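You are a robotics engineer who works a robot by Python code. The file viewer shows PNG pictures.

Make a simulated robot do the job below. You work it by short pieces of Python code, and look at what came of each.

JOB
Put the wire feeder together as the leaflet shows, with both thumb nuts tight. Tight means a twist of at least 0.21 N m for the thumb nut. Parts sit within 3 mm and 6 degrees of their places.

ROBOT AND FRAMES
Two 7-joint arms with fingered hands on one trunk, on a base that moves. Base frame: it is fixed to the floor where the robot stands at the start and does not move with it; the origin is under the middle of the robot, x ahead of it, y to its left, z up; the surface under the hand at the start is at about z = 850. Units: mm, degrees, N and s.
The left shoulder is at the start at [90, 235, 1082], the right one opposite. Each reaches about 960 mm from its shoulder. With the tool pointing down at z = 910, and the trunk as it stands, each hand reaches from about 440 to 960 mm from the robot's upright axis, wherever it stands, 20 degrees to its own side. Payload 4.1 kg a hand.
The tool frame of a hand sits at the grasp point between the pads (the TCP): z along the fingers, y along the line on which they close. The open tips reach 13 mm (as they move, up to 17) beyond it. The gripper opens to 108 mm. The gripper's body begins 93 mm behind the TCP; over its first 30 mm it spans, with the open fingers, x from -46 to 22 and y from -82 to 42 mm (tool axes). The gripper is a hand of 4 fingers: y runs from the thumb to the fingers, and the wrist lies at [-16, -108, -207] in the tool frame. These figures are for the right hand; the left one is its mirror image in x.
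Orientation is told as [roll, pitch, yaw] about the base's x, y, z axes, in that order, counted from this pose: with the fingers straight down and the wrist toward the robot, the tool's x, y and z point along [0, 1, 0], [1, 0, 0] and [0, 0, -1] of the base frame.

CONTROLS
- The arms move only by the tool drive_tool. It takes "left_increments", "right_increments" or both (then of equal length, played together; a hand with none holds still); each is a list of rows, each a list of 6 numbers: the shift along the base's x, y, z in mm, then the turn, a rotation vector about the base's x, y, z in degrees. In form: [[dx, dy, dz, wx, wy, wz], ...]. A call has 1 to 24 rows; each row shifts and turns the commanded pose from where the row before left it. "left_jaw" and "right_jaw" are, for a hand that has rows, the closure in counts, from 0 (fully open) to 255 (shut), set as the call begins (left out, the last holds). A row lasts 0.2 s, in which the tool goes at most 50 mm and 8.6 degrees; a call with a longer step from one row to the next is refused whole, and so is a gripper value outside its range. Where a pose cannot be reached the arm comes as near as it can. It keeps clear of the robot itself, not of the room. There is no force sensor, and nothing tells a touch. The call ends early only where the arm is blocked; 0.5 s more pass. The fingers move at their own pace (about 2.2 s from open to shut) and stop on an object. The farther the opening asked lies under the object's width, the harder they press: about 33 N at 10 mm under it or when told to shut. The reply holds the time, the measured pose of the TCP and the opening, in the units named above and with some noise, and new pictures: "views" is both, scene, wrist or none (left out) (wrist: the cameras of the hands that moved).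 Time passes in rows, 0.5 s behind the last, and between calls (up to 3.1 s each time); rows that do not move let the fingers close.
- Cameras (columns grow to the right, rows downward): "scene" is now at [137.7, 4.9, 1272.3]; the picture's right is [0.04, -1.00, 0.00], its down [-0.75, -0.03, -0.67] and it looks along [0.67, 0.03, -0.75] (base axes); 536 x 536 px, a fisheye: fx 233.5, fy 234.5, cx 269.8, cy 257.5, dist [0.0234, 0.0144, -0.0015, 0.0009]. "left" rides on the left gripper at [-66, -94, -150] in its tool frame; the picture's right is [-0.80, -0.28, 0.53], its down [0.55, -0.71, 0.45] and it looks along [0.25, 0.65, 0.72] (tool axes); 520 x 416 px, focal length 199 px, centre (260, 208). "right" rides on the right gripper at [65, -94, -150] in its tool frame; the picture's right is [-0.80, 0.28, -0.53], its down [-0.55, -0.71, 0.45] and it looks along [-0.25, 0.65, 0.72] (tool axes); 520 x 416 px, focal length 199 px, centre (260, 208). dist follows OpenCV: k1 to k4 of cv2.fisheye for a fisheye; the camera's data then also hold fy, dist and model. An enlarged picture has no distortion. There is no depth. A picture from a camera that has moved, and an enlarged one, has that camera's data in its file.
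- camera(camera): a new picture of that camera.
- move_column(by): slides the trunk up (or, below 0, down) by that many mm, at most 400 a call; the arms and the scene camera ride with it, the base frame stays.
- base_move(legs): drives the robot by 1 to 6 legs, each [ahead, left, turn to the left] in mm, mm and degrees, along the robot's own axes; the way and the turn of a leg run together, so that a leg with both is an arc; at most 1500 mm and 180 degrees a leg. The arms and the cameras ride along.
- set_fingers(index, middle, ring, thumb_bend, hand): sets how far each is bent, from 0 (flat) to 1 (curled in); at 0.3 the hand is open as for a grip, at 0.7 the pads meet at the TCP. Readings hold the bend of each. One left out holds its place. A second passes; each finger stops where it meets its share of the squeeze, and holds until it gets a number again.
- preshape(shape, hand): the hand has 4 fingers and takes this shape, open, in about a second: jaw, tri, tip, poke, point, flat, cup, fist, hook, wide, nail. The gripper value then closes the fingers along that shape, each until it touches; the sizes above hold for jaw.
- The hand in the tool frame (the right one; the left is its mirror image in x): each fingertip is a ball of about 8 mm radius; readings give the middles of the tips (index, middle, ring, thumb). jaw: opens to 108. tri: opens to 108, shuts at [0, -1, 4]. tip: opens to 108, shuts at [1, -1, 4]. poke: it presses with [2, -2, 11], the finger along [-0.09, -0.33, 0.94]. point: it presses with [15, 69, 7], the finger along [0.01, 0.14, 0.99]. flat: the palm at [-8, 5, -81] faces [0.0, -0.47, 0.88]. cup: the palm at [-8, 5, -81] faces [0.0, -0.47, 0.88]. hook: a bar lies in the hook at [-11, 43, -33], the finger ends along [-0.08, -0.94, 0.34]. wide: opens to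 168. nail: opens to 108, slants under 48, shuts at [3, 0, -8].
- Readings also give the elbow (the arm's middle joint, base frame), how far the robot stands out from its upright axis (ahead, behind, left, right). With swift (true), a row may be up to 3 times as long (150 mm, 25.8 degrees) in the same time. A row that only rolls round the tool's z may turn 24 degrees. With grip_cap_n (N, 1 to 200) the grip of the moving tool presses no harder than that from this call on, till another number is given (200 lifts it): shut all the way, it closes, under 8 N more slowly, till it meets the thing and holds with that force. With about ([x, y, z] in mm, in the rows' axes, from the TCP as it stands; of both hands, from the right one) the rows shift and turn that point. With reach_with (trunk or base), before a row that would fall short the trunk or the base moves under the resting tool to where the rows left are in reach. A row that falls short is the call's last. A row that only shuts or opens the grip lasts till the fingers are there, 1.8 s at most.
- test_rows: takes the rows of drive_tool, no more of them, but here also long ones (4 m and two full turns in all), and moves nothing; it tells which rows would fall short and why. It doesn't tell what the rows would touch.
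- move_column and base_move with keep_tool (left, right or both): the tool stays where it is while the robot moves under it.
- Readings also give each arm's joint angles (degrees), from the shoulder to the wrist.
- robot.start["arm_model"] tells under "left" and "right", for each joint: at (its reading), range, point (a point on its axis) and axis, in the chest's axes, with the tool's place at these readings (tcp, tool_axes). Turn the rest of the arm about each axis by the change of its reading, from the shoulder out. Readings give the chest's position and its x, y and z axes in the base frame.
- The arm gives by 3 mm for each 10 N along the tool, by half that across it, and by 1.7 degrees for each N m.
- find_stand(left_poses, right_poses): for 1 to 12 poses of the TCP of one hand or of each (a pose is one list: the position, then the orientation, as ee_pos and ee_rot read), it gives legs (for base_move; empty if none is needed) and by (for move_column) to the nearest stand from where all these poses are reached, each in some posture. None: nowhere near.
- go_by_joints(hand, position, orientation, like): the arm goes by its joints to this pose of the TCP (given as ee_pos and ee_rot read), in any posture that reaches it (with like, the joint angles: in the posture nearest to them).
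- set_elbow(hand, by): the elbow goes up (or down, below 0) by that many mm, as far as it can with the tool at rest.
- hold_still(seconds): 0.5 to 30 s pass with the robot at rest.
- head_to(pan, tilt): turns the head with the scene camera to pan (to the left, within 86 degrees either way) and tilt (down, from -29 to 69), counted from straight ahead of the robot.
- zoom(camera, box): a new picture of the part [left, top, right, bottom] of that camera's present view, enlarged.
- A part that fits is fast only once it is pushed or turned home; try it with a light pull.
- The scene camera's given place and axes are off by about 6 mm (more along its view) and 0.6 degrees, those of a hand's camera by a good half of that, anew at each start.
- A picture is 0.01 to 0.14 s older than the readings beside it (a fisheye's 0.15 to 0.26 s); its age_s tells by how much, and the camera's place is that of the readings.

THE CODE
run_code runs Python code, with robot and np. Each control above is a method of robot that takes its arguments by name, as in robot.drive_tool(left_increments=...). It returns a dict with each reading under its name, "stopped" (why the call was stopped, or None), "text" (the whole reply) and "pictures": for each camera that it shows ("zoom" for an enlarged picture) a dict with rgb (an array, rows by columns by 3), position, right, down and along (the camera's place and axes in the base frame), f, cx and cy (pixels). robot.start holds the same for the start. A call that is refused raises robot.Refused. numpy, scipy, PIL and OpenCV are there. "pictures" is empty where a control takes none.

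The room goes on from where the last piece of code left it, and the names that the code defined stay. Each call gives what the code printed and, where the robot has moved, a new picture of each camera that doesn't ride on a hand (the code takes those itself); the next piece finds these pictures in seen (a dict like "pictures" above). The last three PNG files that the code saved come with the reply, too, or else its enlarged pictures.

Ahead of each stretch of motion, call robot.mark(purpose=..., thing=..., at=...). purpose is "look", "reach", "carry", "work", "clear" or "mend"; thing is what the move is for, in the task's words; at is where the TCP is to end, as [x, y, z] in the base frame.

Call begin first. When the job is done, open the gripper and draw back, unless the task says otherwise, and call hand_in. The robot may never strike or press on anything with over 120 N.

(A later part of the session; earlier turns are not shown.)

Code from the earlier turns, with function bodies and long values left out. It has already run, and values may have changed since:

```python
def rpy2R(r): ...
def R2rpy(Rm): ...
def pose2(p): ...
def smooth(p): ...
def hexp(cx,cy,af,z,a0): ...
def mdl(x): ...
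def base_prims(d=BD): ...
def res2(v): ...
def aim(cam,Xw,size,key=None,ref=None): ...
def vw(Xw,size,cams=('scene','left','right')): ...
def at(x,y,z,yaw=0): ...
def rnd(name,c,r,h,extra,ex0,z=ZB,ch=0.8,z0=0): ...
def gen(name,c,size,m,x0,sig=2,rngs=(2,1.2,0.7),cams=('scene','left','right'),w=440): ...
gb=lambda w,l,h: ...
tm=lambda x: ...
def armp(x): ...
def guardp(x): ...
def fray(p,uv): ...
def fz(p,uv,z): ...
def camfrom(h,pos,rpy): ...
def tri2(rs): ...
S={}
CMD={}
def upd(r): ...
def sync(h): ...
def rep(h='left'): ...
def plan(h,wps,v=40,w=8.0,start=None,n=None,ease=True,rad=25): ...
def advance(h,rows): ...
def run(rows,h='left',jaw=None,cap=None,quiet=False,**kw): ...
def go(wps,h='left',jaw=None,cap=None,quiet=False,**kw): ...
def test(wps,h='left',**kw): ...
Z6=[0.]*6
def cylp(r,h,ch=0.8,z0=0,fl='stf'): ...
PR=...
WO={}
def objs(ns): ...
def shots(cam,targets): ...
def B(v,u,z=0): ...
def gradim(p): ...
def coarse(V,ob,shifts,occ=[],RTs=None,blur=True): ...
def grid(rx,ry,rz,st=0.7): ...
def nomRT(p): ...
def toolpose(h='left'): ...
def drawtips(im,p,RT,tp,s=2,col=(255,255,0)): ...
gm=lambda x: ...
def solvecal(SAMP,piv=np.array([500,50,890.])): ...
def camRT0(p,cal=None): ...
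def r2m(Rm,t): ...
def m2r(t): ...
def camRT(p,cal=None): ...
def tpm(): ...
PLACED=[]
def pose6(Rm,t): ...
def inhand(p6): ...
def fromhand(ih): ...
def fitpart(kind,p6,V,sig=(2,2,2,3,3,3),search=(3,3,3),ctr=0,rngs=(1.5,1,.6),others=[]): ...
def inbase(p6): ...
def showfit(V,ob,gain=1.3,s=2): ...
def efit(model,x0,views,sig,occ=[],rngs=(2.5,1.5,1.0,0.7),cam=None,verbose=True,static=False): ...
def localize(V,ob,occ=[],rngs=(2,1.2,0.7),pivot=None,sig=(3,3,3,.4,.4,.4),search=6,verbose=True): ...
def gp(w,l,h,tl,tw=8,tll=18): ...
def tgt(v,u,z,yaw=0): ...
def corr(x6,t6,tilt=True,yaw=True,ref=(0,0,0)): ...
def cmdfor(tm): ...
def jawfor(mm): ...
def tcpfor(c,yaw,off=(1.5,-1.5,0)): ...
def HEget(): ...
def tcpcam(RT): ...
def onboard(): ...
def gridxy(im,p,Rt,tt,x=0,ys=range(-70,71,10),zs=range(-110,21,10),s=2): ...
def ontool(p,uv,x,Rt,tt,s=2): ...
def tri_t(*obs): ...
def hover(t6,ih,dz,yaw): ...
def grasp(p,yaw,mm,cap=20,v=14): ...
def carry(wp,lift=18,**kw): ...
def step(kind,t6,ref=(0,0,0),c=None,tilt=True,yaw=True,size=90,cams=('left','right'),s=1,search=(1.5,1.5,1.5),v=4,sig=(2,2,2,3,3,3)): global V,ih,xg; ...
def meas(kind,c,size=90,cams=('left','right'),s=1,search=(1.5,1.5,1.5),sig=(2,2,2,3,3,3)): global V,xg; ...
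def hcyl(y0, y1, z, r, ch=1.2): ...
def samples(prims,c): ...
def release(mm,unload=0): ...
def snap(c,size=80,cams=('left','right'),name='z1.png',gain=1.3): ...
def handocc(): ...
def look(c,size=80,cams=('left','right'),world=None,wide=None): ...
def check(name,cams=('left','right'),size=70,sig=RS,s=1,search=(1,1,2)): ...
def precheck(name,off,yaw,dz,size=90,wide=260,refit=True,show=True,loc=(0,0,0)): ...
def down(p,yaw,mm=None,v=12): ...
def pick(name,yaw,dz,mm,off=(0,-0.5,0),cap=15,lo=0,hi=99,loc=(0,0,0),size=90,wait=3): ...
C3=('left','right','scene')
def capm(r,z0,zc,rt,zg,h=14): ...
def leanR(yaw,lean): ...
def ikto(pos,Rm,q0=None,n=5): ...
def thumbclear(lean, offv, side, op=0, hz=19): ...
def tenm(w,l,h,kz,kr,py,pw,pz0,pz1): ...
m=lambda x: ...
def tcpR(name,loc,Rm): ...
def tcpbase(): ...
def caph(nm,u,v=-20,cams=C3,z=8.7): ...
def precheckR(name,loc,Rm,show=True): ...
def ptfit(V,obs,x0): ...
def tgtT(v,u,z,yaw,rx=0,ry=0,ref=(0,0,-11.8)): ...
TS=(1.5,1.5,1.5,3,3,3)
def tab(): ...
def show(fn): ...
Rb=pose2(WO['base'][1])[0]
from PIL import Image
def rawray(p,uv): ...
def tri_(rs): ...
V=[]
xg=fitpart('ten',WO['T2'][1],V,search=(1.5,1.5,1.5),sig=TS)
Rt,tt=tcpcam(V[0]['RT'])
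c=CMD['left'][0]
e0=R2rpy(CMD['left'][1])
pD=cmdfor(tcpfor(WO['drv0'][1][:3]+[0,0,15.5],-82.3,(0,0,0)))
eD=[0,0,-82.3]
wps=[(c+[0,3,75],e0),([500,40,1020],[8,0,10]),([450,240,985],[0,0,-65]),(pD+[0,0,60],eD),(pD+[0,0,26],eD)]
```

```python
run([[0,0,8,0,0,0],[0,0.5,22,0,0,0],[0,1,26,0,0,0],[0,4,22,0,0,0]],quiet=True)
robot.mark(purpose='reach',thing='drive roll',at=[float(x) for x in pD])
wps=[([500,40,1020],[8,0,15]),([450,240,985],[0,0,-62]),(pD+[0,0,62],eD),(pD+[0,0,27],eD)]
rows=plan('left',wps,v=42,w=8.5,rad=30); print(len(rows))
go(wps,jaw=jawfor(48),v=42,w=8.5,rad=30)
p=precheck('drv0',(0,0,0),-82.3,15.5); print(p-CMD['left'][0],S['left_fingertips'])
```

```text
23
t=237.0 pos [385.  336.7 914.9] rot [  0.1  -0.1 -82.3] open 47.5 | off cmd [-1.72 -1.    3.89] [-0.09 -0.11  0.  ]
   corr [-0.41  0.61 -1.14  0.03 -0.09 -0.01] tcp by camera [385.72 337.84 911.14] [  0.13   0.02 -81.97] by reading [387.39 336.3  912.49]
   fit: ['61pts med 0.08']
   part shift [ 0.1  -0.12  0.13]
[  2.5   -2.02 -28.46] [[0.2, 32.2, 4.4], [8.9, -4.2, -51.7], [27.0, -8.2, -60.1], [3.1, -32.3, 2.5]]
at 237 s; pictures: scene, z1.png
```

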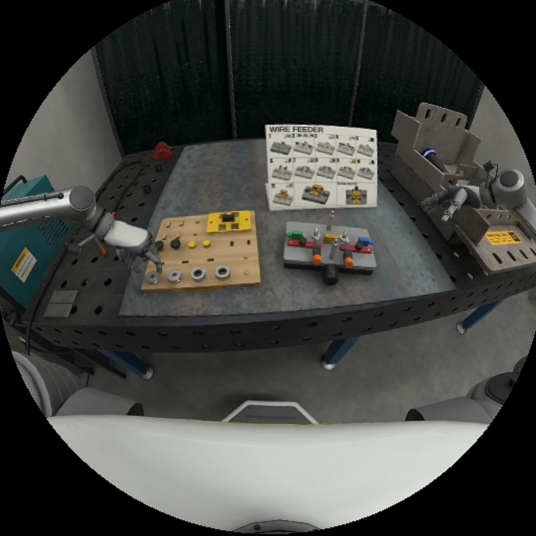

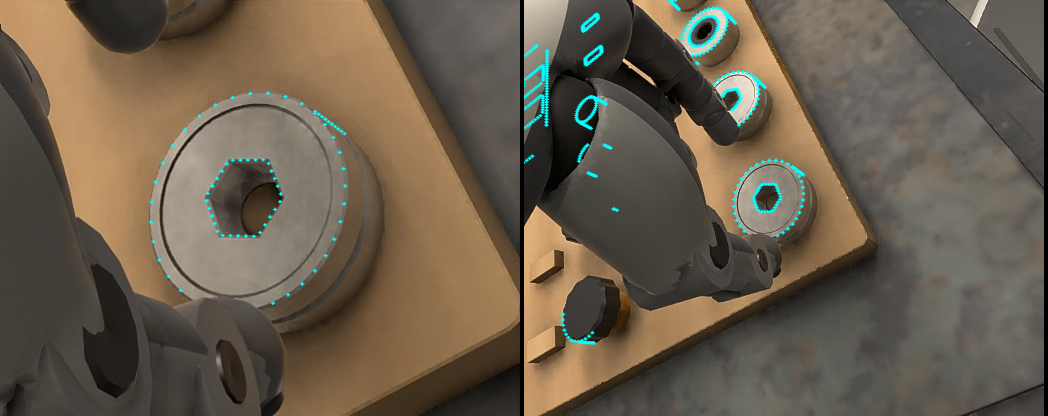

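```python
ih=pick('drv0',-82.3,15.8,None,off=(1,0,0),cap=15,lo=32,hi=41)
```

```text
corr [-0.43  0.64 -1.09  0.06 -0.06 -0.01] tcp by camera [385.73 337.86 911.2 ] [  0.1    0.05 -81.97] by reading [387.39 336.3  912.49]
   fit: ['58pts med 0.08']
   part shift [ 0.11 -0.13  0.12]
descent [  1.51  -2.17 -28.19]
t=238.3 pos [387.7 332.1 885.4] rot [  0.1  -0.1 -82.2] open 47.5 | off cmd [-0.52 -3.43  2.18] [-0.09 -0.11  0.1 ]
   corr [-0.59  0.4  -0.86 -0.05  0.12  0.11] tcp by camera [388.54 335.02 882.47] [ -0.04  -0.03 -82.03] by reading [390.11 331.75 882.98]
   fit: ['64pts med 0.14']
   part shift [-0.13  0.05  0.03]
rest [-1.55  0.85  0.84]
t=239.5 pos [387.7 335.  886.7] rot [  0.1  -0.1 -82.2] open 35.1 | off cmd [ 0.56 -1.12  2.89] [-0.09 -0.11  0.1 ]
[[0.0, 23.3, 4.0], [9.0, -4.0, -55.3], [27.0, -8.2, -63.0], [2.3, -26.1, 2.3]]
at 239 s; pictures: scene, z3.png
```

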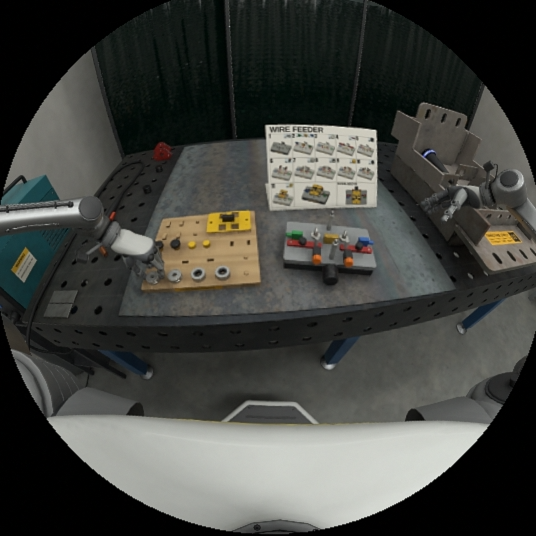

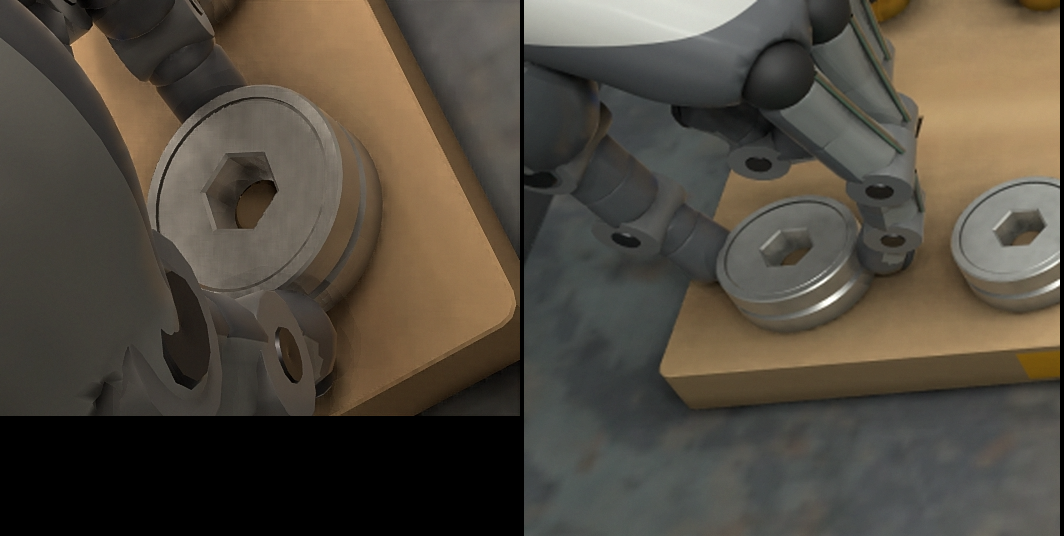

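```python
WO_d0=WO.pop('drv0')
tD=tgt(20,-42,8,0); ph=hover(tD,ih,35,-94.6); print(ph)
robot.mark(purpose='carry',thing='drive roll (right shaft)',at=[float(x) for x in ph-[0,0,35]])
eP=[0,0,-94.6]
carry([([420,270,965],[0,0,-85]),([525,-20,995],eP),(ph+[0,12,38],eP),(ph,eP)],lift=18)
DS=(2,2,2,4,4,5)
meas('drv',B(20,-42,45),size=90,sig=DS,cams=C3,search=(2.5,2.5,2.5))
```

```text
[ 531.33 -193.12  955.96]
rows 19
t=244.5 pos [ 530.4 -194.2  958.5] rot [  0.1  -0.1 -94.4] open 31.4 | off cmd [-0.93 -1.08  2.54] [-0.11 -0.09  0.2 ]
[[0.0, 23.3, 4.0], [9.3, -1.6, -62.2], [28.4, -5.1, -70.5], [2.6, -24.9, 2.4]]
   left cam corr [-2.23  0.12  0.2   0.04  0.22 -0.07] sd [0.05 0.07 0.14]
   right cam corr [-0.49 -0.13  0.33 -0.2   0.   -0.05] sd [0.1  0.27 0.34]
   scene cam corr [-0.38 -0.22 -0.08 -0.04  0.22 -0.02] sd [0.18 0.07 0.16]
   fit: ['41pts med 0.23', '14pts med 0.12', '37pts med 0.08']
   sd [0.13 0.18 0.16 0.65 0.46 2.28]
in base [ 16.17 -40.12  43.09   1.23   0.16  -0.48] in hand [-2.9  -1.58 16.75] was [ 1.   0.  15.8]
at 245 s; pictures: scene, z1.png, z2.png, z3.png
```

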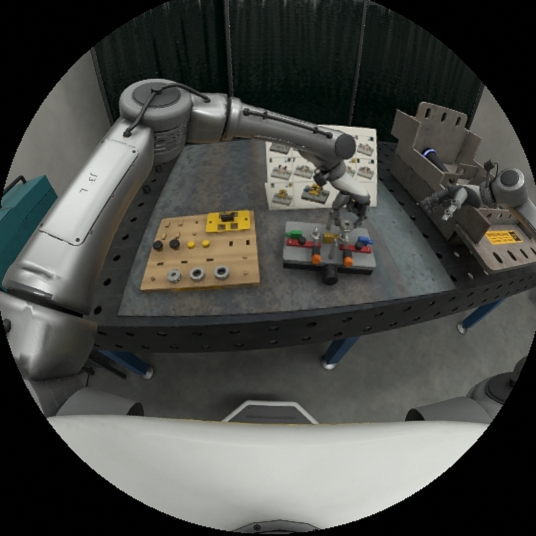

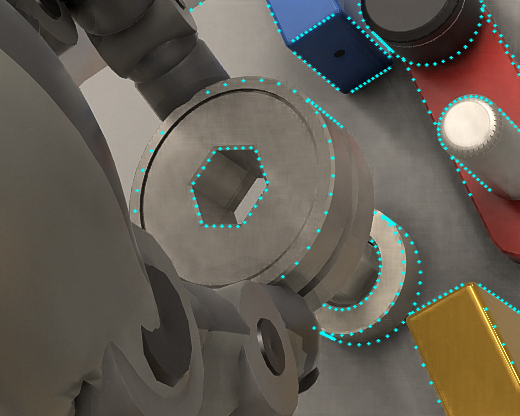

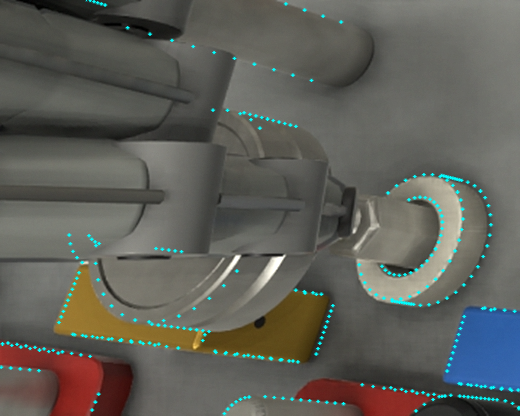

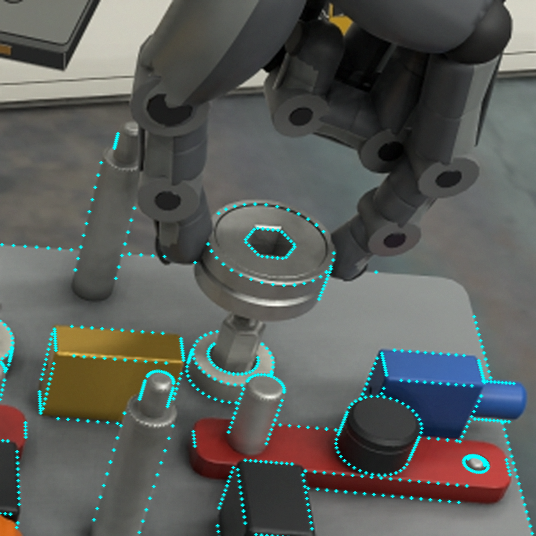

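```python
def ihcam():
    Rt,tt=tcpcam(V[0]['RT']); Rp,tp_=pose2(xg); return Rt.T@(tp_-tt), tt-CMD['left'][0]
print(ihcam())
PR['drv']=[('cyl', 0, 0, 19.35, 0, 16, 'stf', 0.8),PR['drv'][1]]
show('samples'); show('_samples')
```

```text
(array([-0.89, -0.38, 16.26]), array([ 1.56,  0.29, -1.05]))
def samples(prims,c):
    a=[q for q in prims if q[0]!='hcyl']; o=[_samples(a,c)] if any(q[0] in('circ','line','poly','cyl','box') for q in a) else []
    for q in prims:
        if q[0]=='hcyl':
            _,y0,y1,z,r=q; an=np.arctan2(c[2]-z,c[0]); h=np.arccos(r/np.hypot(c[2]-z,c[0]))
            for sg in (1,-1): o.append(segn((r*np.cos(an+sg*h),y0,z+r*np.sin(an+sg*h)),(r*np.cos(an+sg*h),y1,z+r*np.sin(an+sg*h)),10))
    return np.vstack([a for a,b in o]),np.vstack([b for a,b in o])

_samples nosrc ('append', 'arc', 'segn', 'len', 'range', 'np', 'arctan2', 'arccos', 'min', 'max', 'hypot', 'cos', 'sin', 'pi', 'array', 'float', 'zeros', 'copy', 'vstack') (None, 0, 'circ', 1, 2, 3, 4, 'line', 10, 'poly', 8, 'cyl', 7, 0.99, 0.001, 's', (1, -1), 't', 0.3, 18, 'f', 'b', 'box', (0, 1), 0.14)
at 245 s; pictures: none, as the robot has not moved
```

```python
ih=inhand(xg)
p,e=corr(xg,tgt(20,-42,26.5,0),yaw=False); print(p-CMD['left'][0],e)
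c=CMD['left'][0]; e=(np.array(e)+R2rpy(CMD['left'][1]))/2
go([([p[0],p[1],c[2]-4],e),(p,e)],v=6,rad=2); run([Z6],quiet=True)
meas('drv',B(20,-42,30),size=80,sig=DS,cams=C3); print(ihcam())
```

```text
[  3.66  -1.81 -16.55] [  0.15  -1.23 -94.6 ]
t=246.0 pos [ 533.9 -195.4  942.6] rot [  0.   -0.5 -95. ] open 31.4 | off cmd [-1.08 -0.47  3.2 ] [ 0.12  0.06 -0.4 ]
   left cam corr [-1.76  0.38 -0.69  0.08  0.28 -0.21] sd [0.05 0.07 0.13]
   right cam corr [-0.51  0.34 -0.21 -0.09 -0.16 -0.06] sd [0.1  0.35 0.43]
   scene cam corr [-0.65 -0.08  0.09 -0.06  0.23 -0.05] sd [0.2  0.07 0.17]
   fit: ['43pts med 0.15', '18pts med 0.15', '39pts med 0.15']
   sd [0.13 0.17 0.13 0.57 0.41 2.36]
in base [ 19.03 -40.66  28.25   1.11  -0.08  -0.47] in hand [-3.72 -1.99 15.88] was [-2.9  -1.58 16.75]
(array([-1.48, -0.6 , 15.58]), array([ 1.3 ,  1.18, -0.01]))
at 247 s; pictures: scene, z1.png, z2.png, z3.png
```

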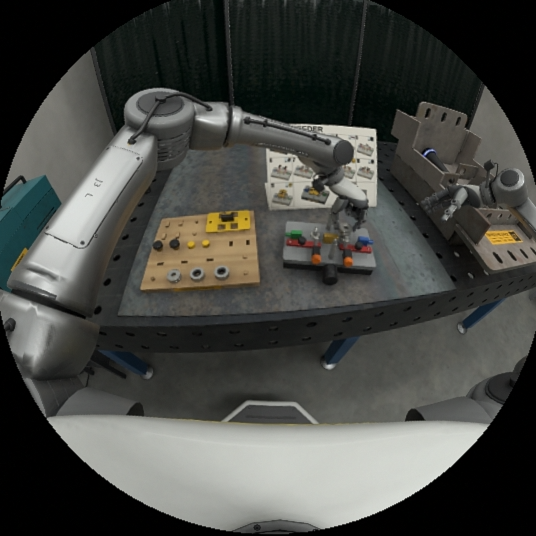

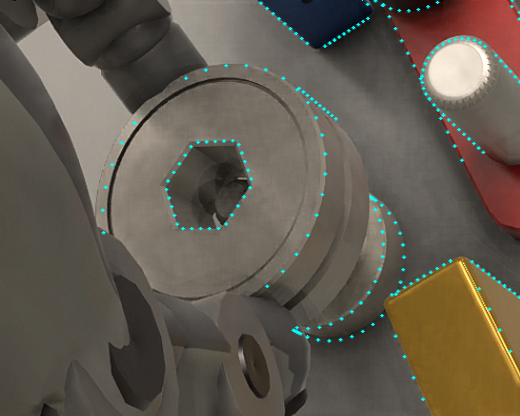

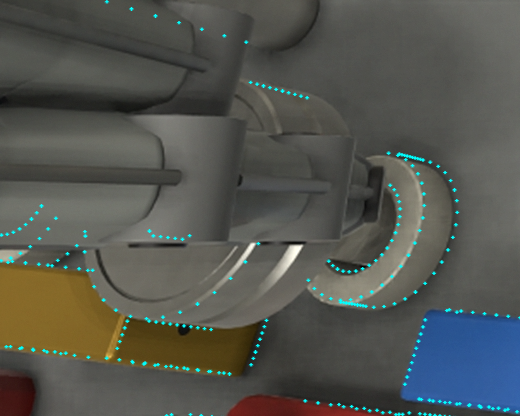

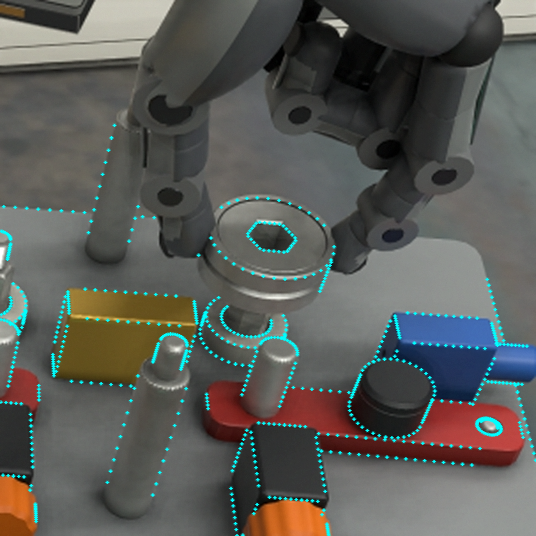

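```python
def nudge(dv,du,dzs,rot=(0,0,0)):
    d=Rb@np.array([dv,du,0]); run([[float(d[0]),float(d[1]),dzs[0],*rot]]+[[0,0,z,0,0,0] for z in dzs[1:]]+[Z6])
ih=inhand(xg)
nudge(1.0,-1.3,[-1.5,-2.5,-3.5])
meas('drv',B(20,-42,25),size=80,sig=DS,cams=C3); print(ihcam())
```

```text
t=248.0 pos [ 533.6 -197.5  936.4] rot [  0.   -0.4 -94.9] open 31.7 | off cmd [-2.28 -1.19  4.5 ] [ 0.22  0.06 -0.3 ]
   left cam corr [-0.49  0.91 -0.69  0.05  0.24 -0.14] sd [0.04 0.06 0.13]
   right cam corr [-0.48  0.07  0.1  -0.15 -0.06 -0.04] sd [0.1  0.44 0.52]
   scene cam corr [-0.37 -0.1  -0.09 -0.06  0.22 -0.02] sd [0.19 0.07 0.17]
   fit: ['45pts med 0.10', '20pts med 0.11', '29pts med 0.09']
   sd [0.12 0.19 0.16 0.57 0.43 2.75]
in base [ 19.67 -41.73  21.06   1.37   0.8   -0.15] in hand [-2.85 -3.02 16.66] was [-3.72 -1.99 15.88]
(array([-1.47, -1.25, 15.58]), array([0.89, 0.78, 0.31]))
at 248 s; pictures: scene, z1.png, z2.png, z3.png
```

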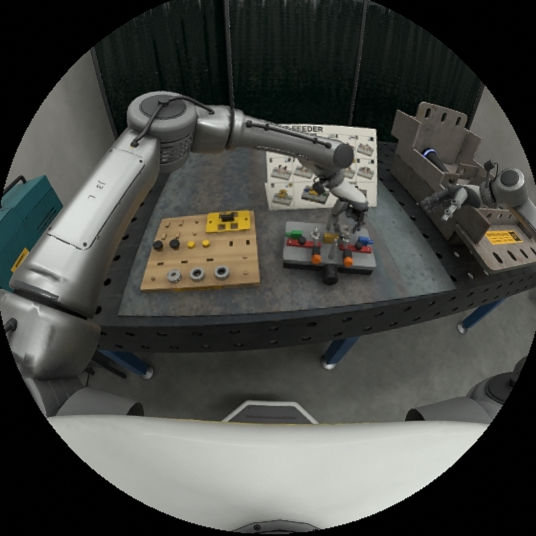

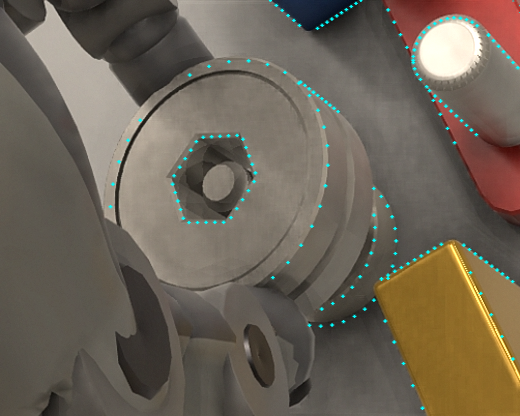

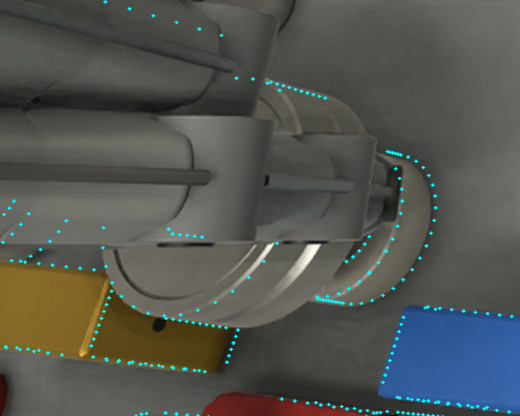

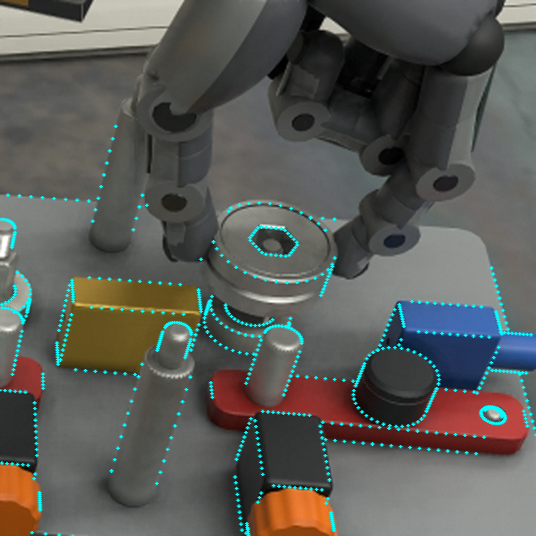

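```python
ih=inhand(xg)
nudge(0.3,-0.2,[-4,-5,-4.5])
meas('drv',B(20,-42,18),size=80,sig=DS,cams=C3); print(ihcam())
```

```text
t=249.3 pos [ 534.9 -197.2  921.8] rot [  0.   -0.5 -94.9] open 31.6 | off cmd [-1.26 -0.67  3.4 ] [ 0.12  0.06 -0.3 ]
   left cam corr [-0.86  1.67 -1.1   0.15  0.26 -0.14] sd [0.04 0.07 0.11]
   right cam corr [-0.48  0.05 -0.03 -0.14 -0.09 -0.06] sd [0.1  0.45 0.52]
   scene cam corr [-0.5  -0.16 -0.03 -0.04  0.22 -0.03] sd [0.18 0.07 0.17]
   fit: ['46pts med 0.11', '16pts med 0.09', '28pts med 0.08']
   sd [0.15 0.22 0.23 0.63 0.62 2.31]
in base [ 19.62 -42.14   8.15   0.22  -0.19  -0.98] in hand [-4.17 -2.21 14.98] was [-2.85 -3.02 16.66]
(array([-1.34, -0.75, 15.23]), array([0.44, 1.12, 0.54]))
at 249 s; pictures: scene, z1.png, z2.png, z3.png
```

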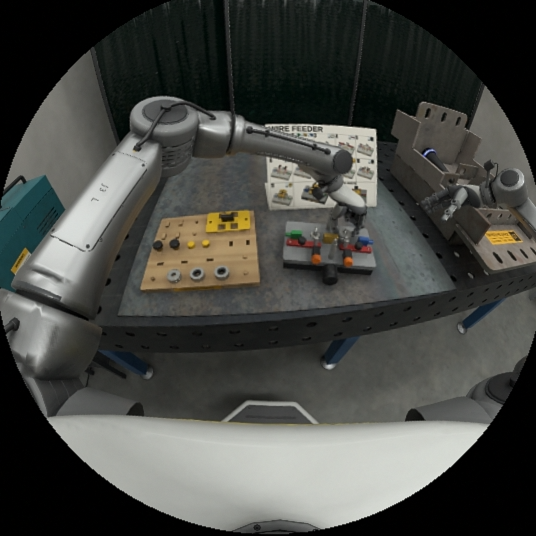

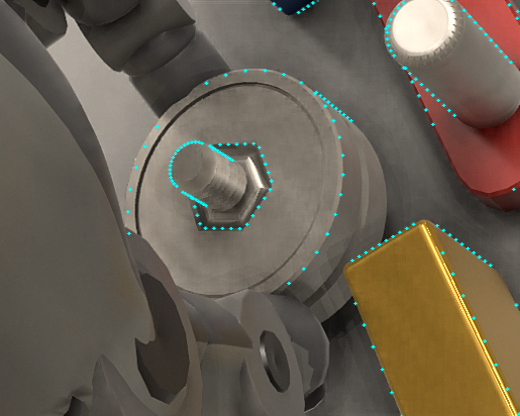

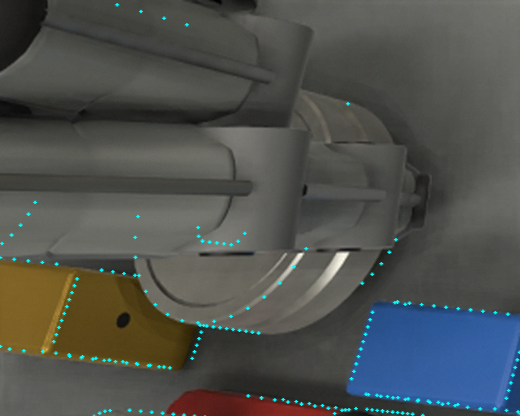

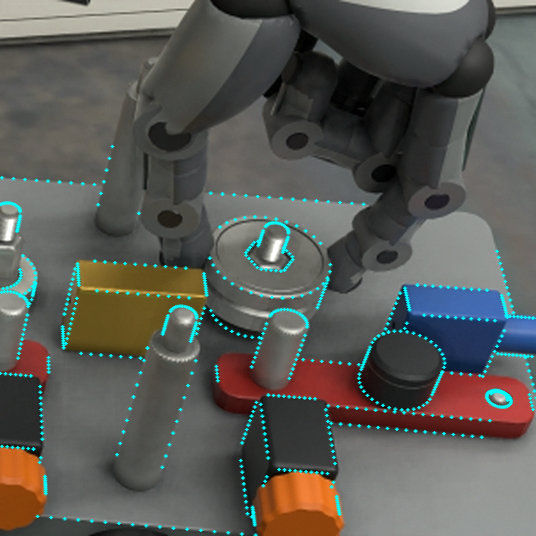

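```python
run([[0,0,-1.5,0,0,0]],quiet=True)
robot.mark(purpose='clear',thing='drive roll (right shaft)',at=[535,-196,990])
run([[0,0,1.5,0,0,0]],jaw=jawfor(48),cap=200); print(S['left_fingertips'])
assert S['left_opening']>42
WO['drvR']=('drv',tD); PLACED.append('drvR')
pD=cmdfor(tcpfor(WO['drv1'][1][:3]+[0,0,15.8],-82.3,(1,0,0)))
robot.mark(purpose='reach',thing='drive roll',at=[float(x) for x in pD])
carry([(CMD['left'][0]+[0,10,78],eP),([500,60,995],[0,0,-90]),(pD+[10,-25,70],eD),(pD+[0,0,27],eD)],lift=22)
p=precheck('drv1',(1,0,0),-82.3,15.8); print(p-CMD['left'][0])
```

```text
t=250.7 pos [ 534.2 -197.2  921.6] rot [ -0.1  -0.5 -95. ] open 36.0 | off cmd [-1.96 -0.67  3.2 ] [ 0.13  0.16 -0.4 ]
[[0.3, 24.5, 3.7], [9.3, -1.6, -62.2], [28.4, -5.1, -70.5], [2.6, -27.3, 2.7]]
Traceback (most recent call last):
  File "code148", line 4, in <module>
    assert S['left_opening']>42
           ^^^^^^^^^^^^^^^^^^^^
AssertionError
at 251 s; pictures: scene
```

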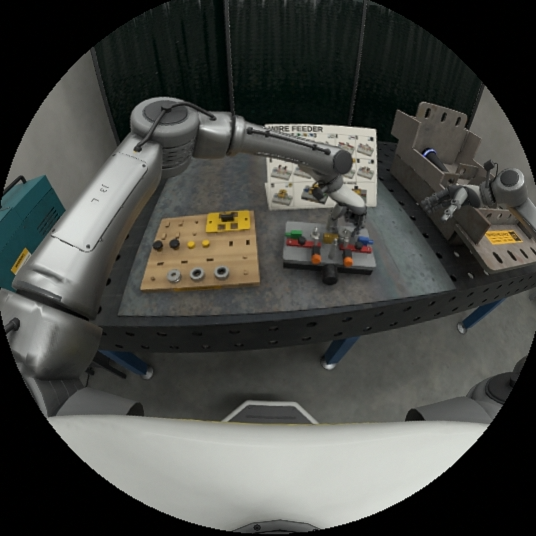

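```python
run([Z6],jaw=jawfor(48),cap=200); print(S['left_fingertips'])
assert S['left_opening']>42
WO['drvR']=('drv',tD); PLACED.append('drvR')
pD=cmdfor(tcpfor(WO['drv1'][1][:3]+[0,0,15.8],-82.3,(1,0,0)))
robot.mark(purpose='reach',thing='drive roll',at=[float(x) for x in pD])
carry([(CMD['left'][0]+[0,10,78],eP),([500,60,995],[0,0,-90]),(pD+[10,-25,70],eD),(pD+[0,0,27],eD)],lift=22)
p=precheck('drv1',(1,0,0),-82.3,15.8); print(p-CMD['left'][0])
```

```text
t=251.6 pos [ 534.1 -198.1  922. ] rot [  0.   -0.5 -95. ] open 48.1 | off cmd [-2.06 -1.57  3.6 ] [ 0.12  0.06 -0.4 ]
[[-0.5, 32.2, 3.6], [8.9, -4.4, -52.8], [26.6, -8.5, -60.1], [3.2, -32.4, 3.1]]
rows 18
t=256.2 pos [392.5 271.2 915. ] rot [ -0.1   0.  -82.4] open 47.9 | off cmd [-1.97 -0.83  3.6 ] [-0.01  0.1  -0.1 ]
[[-0.5, 32.2, 3.6], [8.9, -4.4, -52.8], [26.6, -8.5, -60.1], [3.2, -32.4, 3.1]]
   corr [ 0.51  0.25 -1.35 -0.07 -0.1  -0.02] tcp by camera [394.22 271.82 912.52] [ -0.1   -0.09 -82.18] by reading [395.12 270.83 912.5 ]
   fit: ['60pts med 0.14']
   part shift [ 0.09 -0.06 -0.06]
[  1.97  -1.59 -28.99]
at 256 s; pictures: scene, z1.png
```

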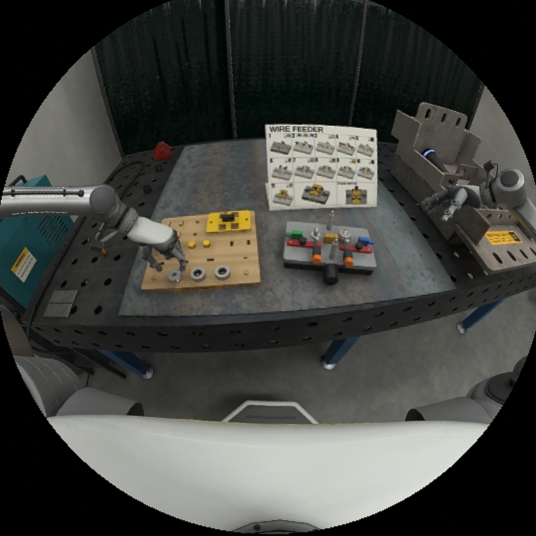

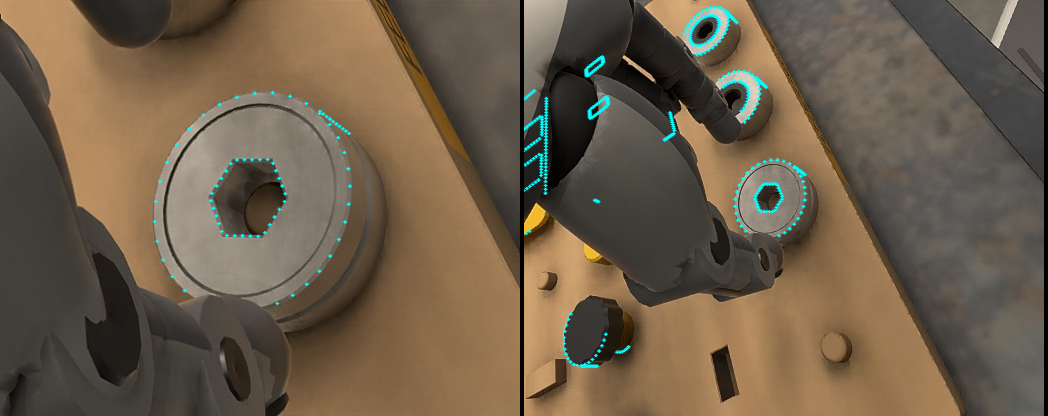

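```python
ih=pick('drv1',-82.3,15.8,None,off=(2,-0.5,0),cap=15,lo=32,hi=41)
WO.pop('drv1'); ih=(ih[0],np.array([-1.0,-1.5,16.3]))
tD2=tgt(20,42,8,0); ph=hover(tD2,ih,35,-94.6); print(ph)
robot.mark(purpose='carry',thing='drive roll (left shaft)',at=[float(x) for x in ph-[0,0,35]])
carry([([425,215,962],[0,0,-85]),([528,-10,990],eP),(ph+[0,12,32],eP),(ph,eP)],lift=18)
meas('drv',B(20,42,45),size=90,sig=DS,cams=C3,search=(2.5,2.5,2.5)); print(ihcam())
```

```text
corr [ 0.51  0.24 -1.34 -0.06 -0.09 -0.02] tcp by camera [394.23 271.81 912.53] [ -0.11  -0.08 -82.18] by reading [395.12 270.83 912.5 ]
   fit: ['55pts med 0.11']
   part shift [ 0.13 -0.12  0.05]
descent [  1.07  -2.26 -29.  ]
t=257.4 pos [393.  268.9 886.8] rot [ -0.2   0.  -82.4] open 47.9 | off cmd [-2.54 -0.86  4.  ] [-0.03  0.2  -0.1 ]
   corr [-0.86 -0.07  0.02  0.04  0.17 -0.09] tcp by camera [394.93 270.   883.22] [ -0.29   0.02 -82.2 ] by reading [395.64 268.57 884.3 ]
   fit: ['62pts med 0.18']
   part shift [-0.09  0.05  0.05]
rest [ 0.15 -0.28 -0.13]
t=259.1 pos [394.  267.8 885.7] rot [ -0.1   0.  -82.4] open 32.6 | off cmd [-1.65 -1.77  2.99] [-0.01  0.1  -0.1 ]
[[-0.6, 23.3, 3.8], [8.6, -4.2, -60.1], [27.0, -6.6, -67.7], [2.0, -26.3, 3.6]]
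[ 540.18 -111.07  956.35]
rows 15
t=263.3 pos [ 538.8 -112.9  958.2] rot [  0.3  -0.1 -94.6] open 32.4 | off cmd [-1.38 -1.83  1.85] [-0.12 -0.29  0.  ]
[[-0.6, 23.3, 3.8], [9.9, -3.5, -62.8], [27.0, -4.5, -71.0], [2.0, -26.3, 3.6]]
   left cam corr [-1.61  1.15 -0.43  0.22  0.28  0.04] sd [0.07 0.09 0.16]
   right cam corr [-0.44  0.1  -0.13 -0.11 -0.06  0.03] sd [0.07 0.28 0.28]
   scene cam corr [-0.38 -0.13 -0.19 -0.07  0.23  0.05] sd [0.21 0.08 0.21]
   fit: ['48pts med 0.19', '16pts med 0.06', '33pts med 0.07']
   sd [0.12 0.21 0.14 0.56 0.4  2.37]
in base [19.42 40.96 44.35 -1.43  0.3   1.22] in hand [-1.31 -0.93 15.3 ] was [-1.  -1.5 16.3]
(array([ 1.6 ,  0.82, 16.01]), array([-0.05,  0.19, -0.42]))
at 263 s; pictures: scene, z1.png, z2.png, z3.png
```

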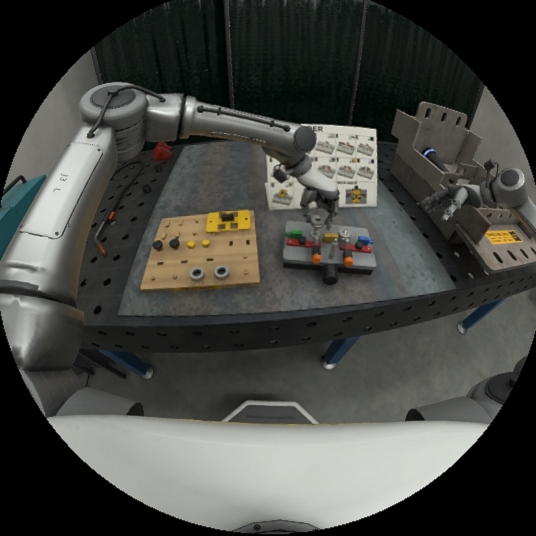

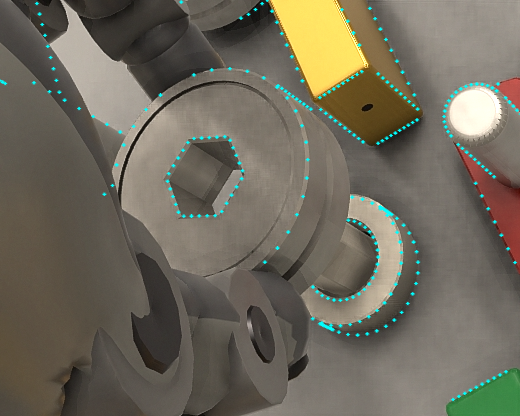

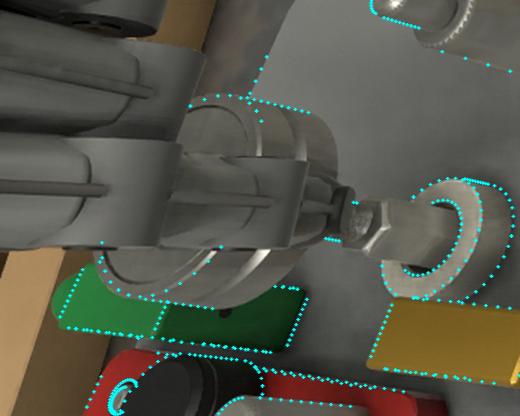

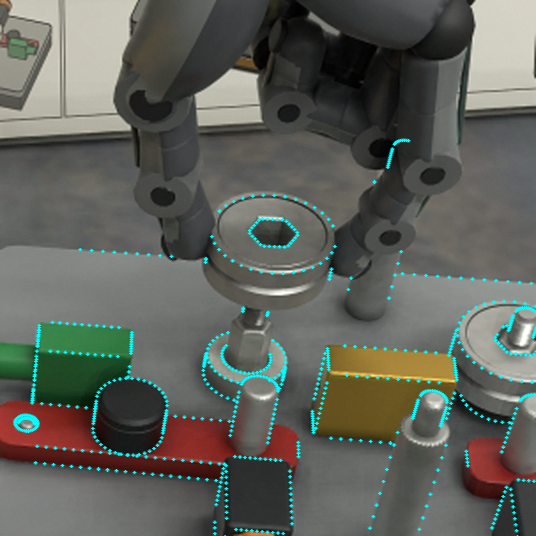

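```python
ih=inhand(xg)
nudge(0.7,1.0,[-4,-7,-5,-2.5],rot=(0.7,0,0))
meas('drv',B(20,42,30),size=80,sig=DS,cams=C3); print(ihcam())
```

```text
t=264.8 pos [ 540.6 -111.1  940.2] rot [ -0.1   0.8 -94.5] open 31.5 | off cmd [-0.36 -0.97  2.35] [0.11 0.04 0.1 ]
   left cam corr [-2.37  0.33 -0.2   0.24  0.26 -0.05] sd [0.06 0.08 0.14]
   right cam corr [-0.41  0.02 -0.09 -0.14 -0.04  0.05] sd [0.07 0.29 0.26]
   scene cam corr [-0.39 -0.03 -0.31 -0.08  0.22  0.06] sd [0.21 0.08 0.2 ]
   fit: ['43pts med 0.13', '14pts med 0.06', '29pts med 0.06']
   sd [0.12 0.27 0.15 0.72 0.4  2.37]
in base [20.68 42.19 26.3  -0.53  0.64  1.84] in hand [-1.59  0.05 15.36] was [-1.31 -0.93 15.3 ]
(array([ 1.43,  0.72, 16.3 ]), array([0.74, 0.  , 0.34]))
at 265 s; pictures: scene, z1.png, z2.png, z3.png
```

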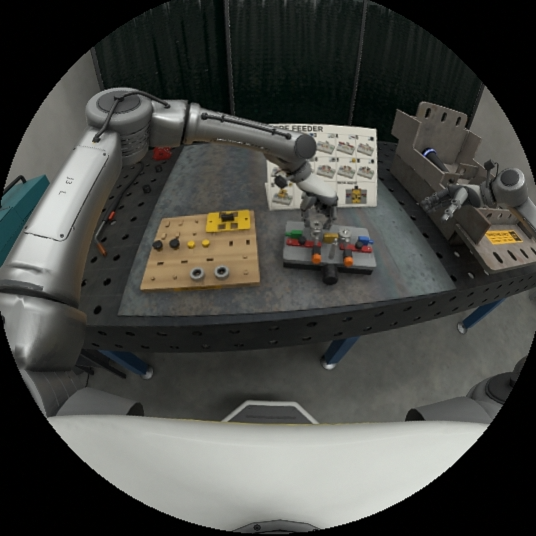

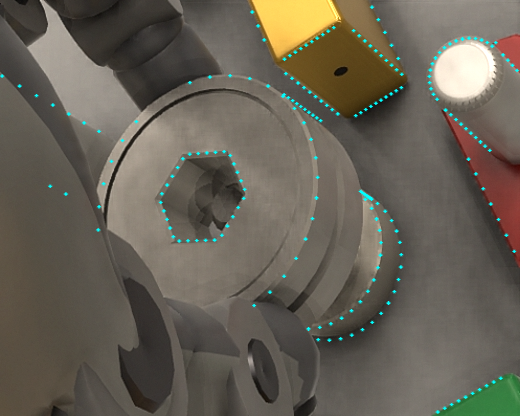

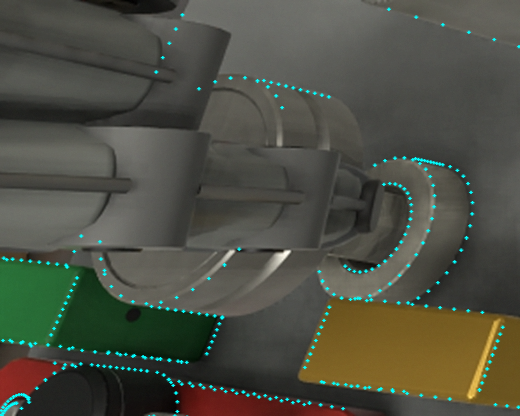

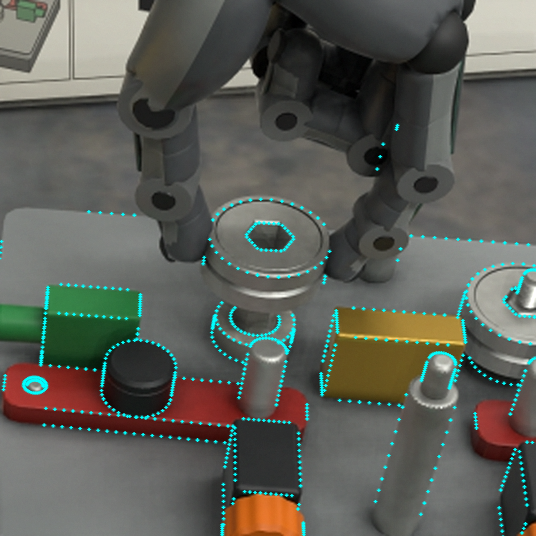

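```python
ih=inhand(xg)
nudge(-0.8,-0.1,[-0.7,-2.5,-3],rot=(0,0,-1.0))
meas('drv',B(20,42,25),size=80,sig=DS,cams=C3); print(ihcam())
z=inbase(xg)[2]
if z<21.5:
    ih=inhand(xg); r=z-8+1.2
    nudge(0,0,[-r*.3,-r*.4,-r*.3])
    meas('drv',B(20,42,18),size=80,sig=DS,cams=C3); print(ihcam())
```

```text
t=266.1 pos [ 538.6 -112.3  935.7] rot [ -0.1   0.7 -95.7] open 32.5 | off cmd [-1.56 -2.13  4.05] [ 0.01  0.04 -0.1 ]
   left cam corr [-0.15  0.4  -0.59  0.27  0.15 -0.01] sd [0.06 0.11 0.16]
   right cam corr [-0.33  0.25 -0.26 -0.1  -0.08  0.04] sd [0.08 0.32 0.28]
   scene cam corr [-0.43 -0.14 -0.21 -0.08  0.23 -0.  ] sd [0.2  0.08 0.2 ]
   fit: ['45pts med 0.13', '19pts med 0.06', '30pts med 0.05']
   sd [0.12 0.23 0.15 0.61 0.4  2.33]
in base [19.64 41.88 21.44 -1.26  0.01  0.47] in hand [-0.76 -1.   15.73] was [-1.59  0.05 15.36]
(array([ 1.6 ,  1.32, 16.03]), array([0.37, 0.44, 1.42]))
t=267.4 pos [ 539.3 -112.7  921.4] rot [  0.    0.6 -95.7] open 32.5 | off cmd [-0.86 -2.53  4.4 ] [-0.1  -0.05 -0.1 ]
   left cam corr [-1.54  1.99 -0.73  0.32  0.15 -0.04] sd [0.06 0.09 0.15]
   right cam corr [-0.39 -0.13  0.05 -0.16 -0.03  0.02] sd [0.08 0.29 0.25]
   scene cam corr [-0.16 -0.15 -0.31 -0.05  0.23  0.05] sd [0.21 0.08 0.2 ]
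   fit: ['37pts med 0.07', '22pts med 0.11', '29pts med 0.08']
   sd [0.14 0.21 0.16 0.57 0.46 2.43]
in base [19.99 41.19  7.73 -1.51 -0.22  1.67] in hand [-1.16 -0.66 15.13] was [-0.76 -1.   15.73]
(array([ 1.96,  1.91, 15.72]), array([0.34, 0.38, 2.06]))
at 267 s; pictures: scene, z1.png, z2.png, z3.png
```

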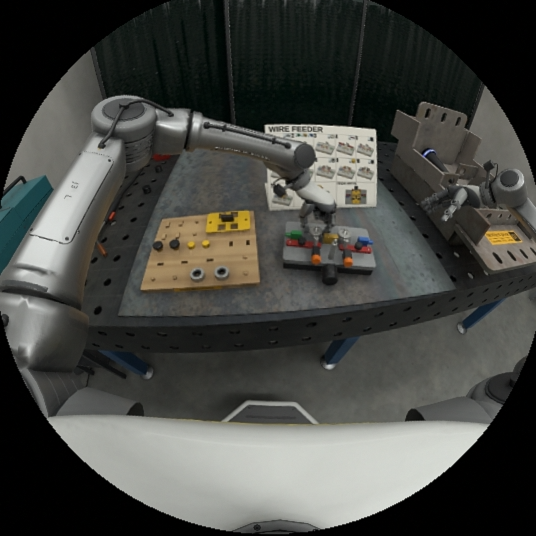

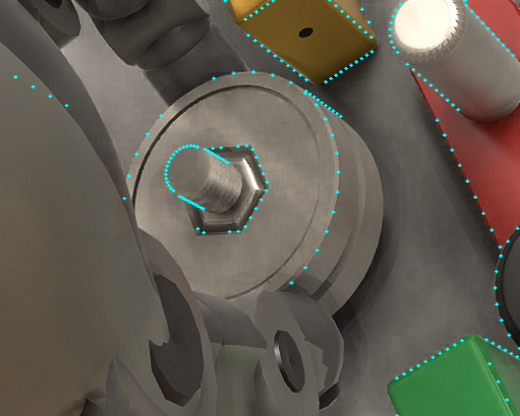

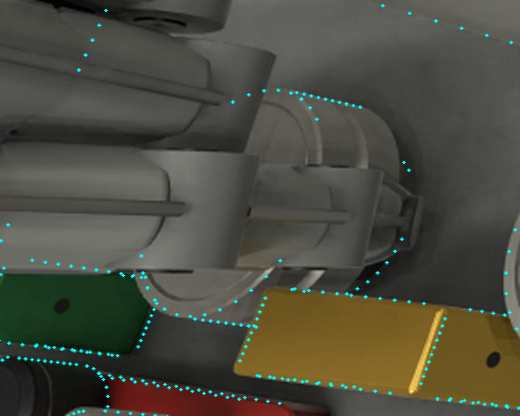

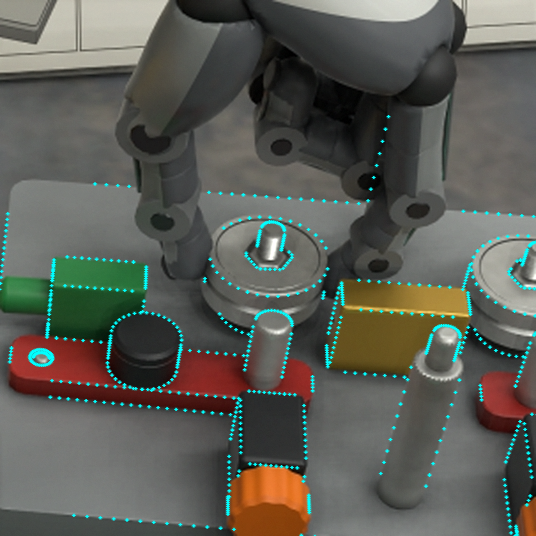

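```python
robot.mark(purpose='clear',thing='drive roll (left shaft)',at=[540,-110,990])
run([[0,0,1.2,0,0,0],Z6],jaw=jawfor(48),cap=200); print(S['left_fingertips'])
WO['drvL']=('drv',tD2); PLACED.append('drvL')
for nm in ('armL','armR'): 
    Rp,tp_=pose2(inbase(WO[nm][1])); print(nm,tp_+Rp@[0,38,8])
print(PR['prs'],PR['capY'],PR['capK'],PR['nut'],PR['guard'],sep='\n')
print([ (k,inbase(WO[k][1])) for k in ('capKL','capKR','green','blue','brass')]); print(PR[WO['green'][0]],PR[WO['blue'][0]],PR[WO['brass'][0]])
snap(B(20,30,45),size=170,cams=('scene','right'),name='z1.png')
```

```text
t=268.3 pos [ 539.1 -109.9  921.2] rot [ -0.1   0.8 -95.6] open 38.5 | off cmd [-1.06  0.27  3.  ] [0.11 0.03 0.  ]
[[-1.0, 27.1, 4.6], [9.9, -3.5, -62.8], [27.0, -4.5, -71.0], [1.9, -28.1, 3.3]]
armL [-20.86  42.1    8.  ]
armR [-19.28 -41.95   8.  ]
[('cyl', 0, 0, 19.45, 0, 16.1, 'stf', 0.8), ('circ', 0, 0, 16.1, 12.03)]
[('cyl', 0, 0, 11.05, 0, 13.6, 'stf', 0.8)]
[('cyl', 0, 0, 11, 0.9, 13.2, 'stb', 0), ('cyl', 0, 0, 10, 13, 14, '', 0)]
[('cyl', 0, 0, 15.6, 13, 25.8, 'stf', 0.8), ('cyl', 0, 0, 9.3, 0, 13, 'sb')]
[('circ', 0, 58, 0, 4.54), ('circ', 0, -58, 0, 4.54), ('box', -6.35, 6.35, -19.5, 19.5, 0, 21.9), ('poly', [(15.05, 8.0, 0), (43.150000000000006, 8.0, 0), (43.150000000000006, 32.0, 0), (15.05, 32.0, 0)]), ('poly', [(15.05, -32.0, 0), (43.150000000000006, -32.0, 0), (43.150000000000006, -8.0, 0), (15.05, -8.0, 0)]), ('poly', [(-43.150000000000006, 8.0, 0), (-15.05, 8.0, 0), (-15.05, 32.0, 0), (-43.150000000000006, 32.0, 0)]), ('poly', [(-43.150000000000006, -32.0, 0), (-15.05, -32.0, 0), (-15.05, -8.0, 0), (-43.150000000000006, -8.0, 0)]), ('line', (48.1, -60, 0), (48.1, 60, 0), 30), ('line', (-48.1, -60, 0), (-48.1, 60, 0), 30), ('line', (-40, 69.8, 0), (40, 69.8, 0), 20), ('line',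 (-40, -69.8, 0), (40, -69.8, 0), 20), ('obox', -48, 48, -70, 70, -3, 0)]
[('capKL', array([-20.,  80.,   8.,   0.,   0.,   0.])), ('capKR', array([-20. , -80. ,   9.4,   0. ,   0. ,   0. ])), ('green', array([-0., 96.,  0.,  0.,  0.,  0.])), ('blue', array([   0.,  -96.,    0.,    0.,    0., -180.])), ('brass', array([0., 0., 0., 0., 0., 0.]))]
[('box', -6.825, 6.825, -14.7, 14.7, 0, 28), ('box', -3.85, 3.85, -8.95, 8.95, -11.8, 0)] [('box', -6.825, 6.825, -14.7, 14.7, 0, 28), ('box', -3.85, 3.85, -8.95, 8.95, -11.8, 0), ('caps', (0, 15, 16), (0, 26, 16), 5.8), ('hcyl', 16, 29, 16, 6.0)] [('box', np.float64(-6.848650068915681), np.float64(6.848650068915681), np.float64(-19.669774020127328), np.float64(19.669774020127328), 0, np.float64(27.650404172087583)), ('box', np.float64(-3.8606913199683683), np.float64(3.8606913199683683), np.float64(-8.940198675696577), np.float64(8.940198675696577), np.float64(-11.773134943957341), 0)]
at 268 s; pictures: scene, z1.png
```

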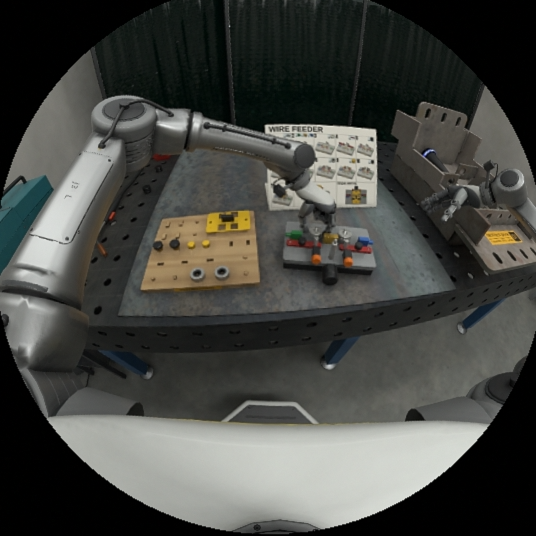

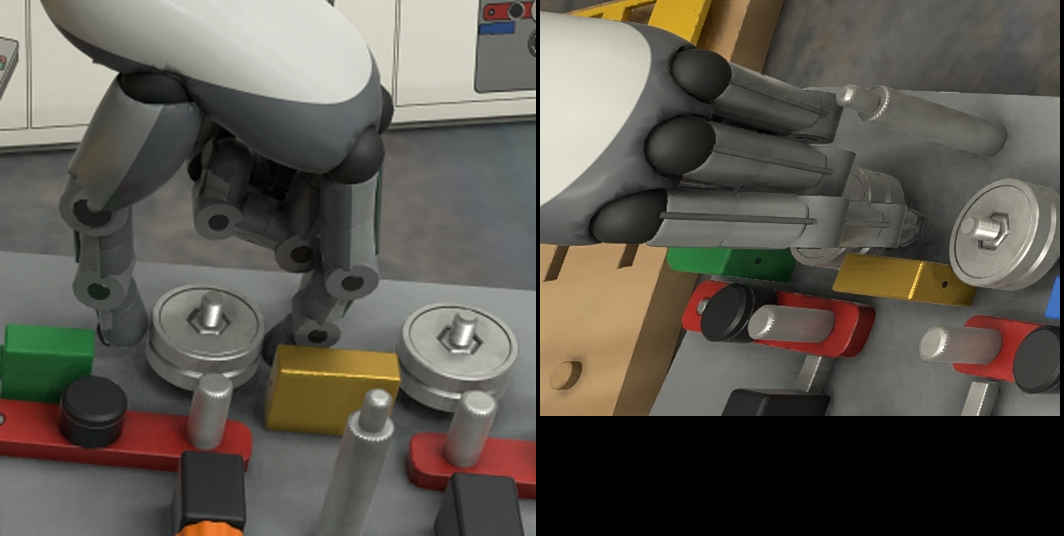

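```python
V=look(B(20,30,45),170,('scene','left','right'))
Rt,tt=tcpcam(V[1]['RT'])
def ont(p,uv,x):
    Rm,t=p['RT']; d=Rm@np.array([(uv[0]-p['cx'])/p['f'],(uv[1]-p['cy'])/p['f'],1]); o=Rt.T@(t-tt); d=Rt.T@d; return o+d*(x-o[0])/d[0]
for nm,uv,x in [('thIP',(97,290),-6),('thMCP',(90,213),-7),('iDIP',(317,335),-8),('iPIP',(351,282),-10),('iMCP',(358,160),-14),('mPIP',(301,254),1),('mDIP',(218,222),1),('thnail',(100,338),2),('thbase',(150,88),-8)]:
    print(nm,ont(V[0],uv,x))
Image.fromarray(V[0]['rgb']).resize((1072,1072),Image.LANCZOS).save('z1.png')
Image.fromarray(V[2]['rgb']).resize((1040,832),Image.LANCZOS).save('z2.png')
```

```text
scene cam corr [-0.28 -0.27 -0.16 -0.06  0.24 -0.03] sd [0.2  0.08 0.19]
   left cam corr [-0.75  1.04 -0.39  0.25  0.22  0.03] sd [0.06 0.1  0.15]
   right cam corr [-0.33  0.01 -0.19 -0.14 -0.02 -0.01] sd [0.06 0.26 0.25]
thIP [ -6.   -37.93 -17.37]
thMCP [ -7.   -44.21 -49.72]
iDIP [-8.   36.53 -9.24]
iPIP [-10.    41.98 -34.65]
iMCP [-14.    32.67 -84.76]
mPIP [  1.    26.23 -35.27]
mDIP [  1.    -2.44 -44.93]
thnail [  2.   -33.66  10.66]
thbase [ -8.   -32.21 -99.26]
at 268 s; pictures: z1.png, z2.png
```

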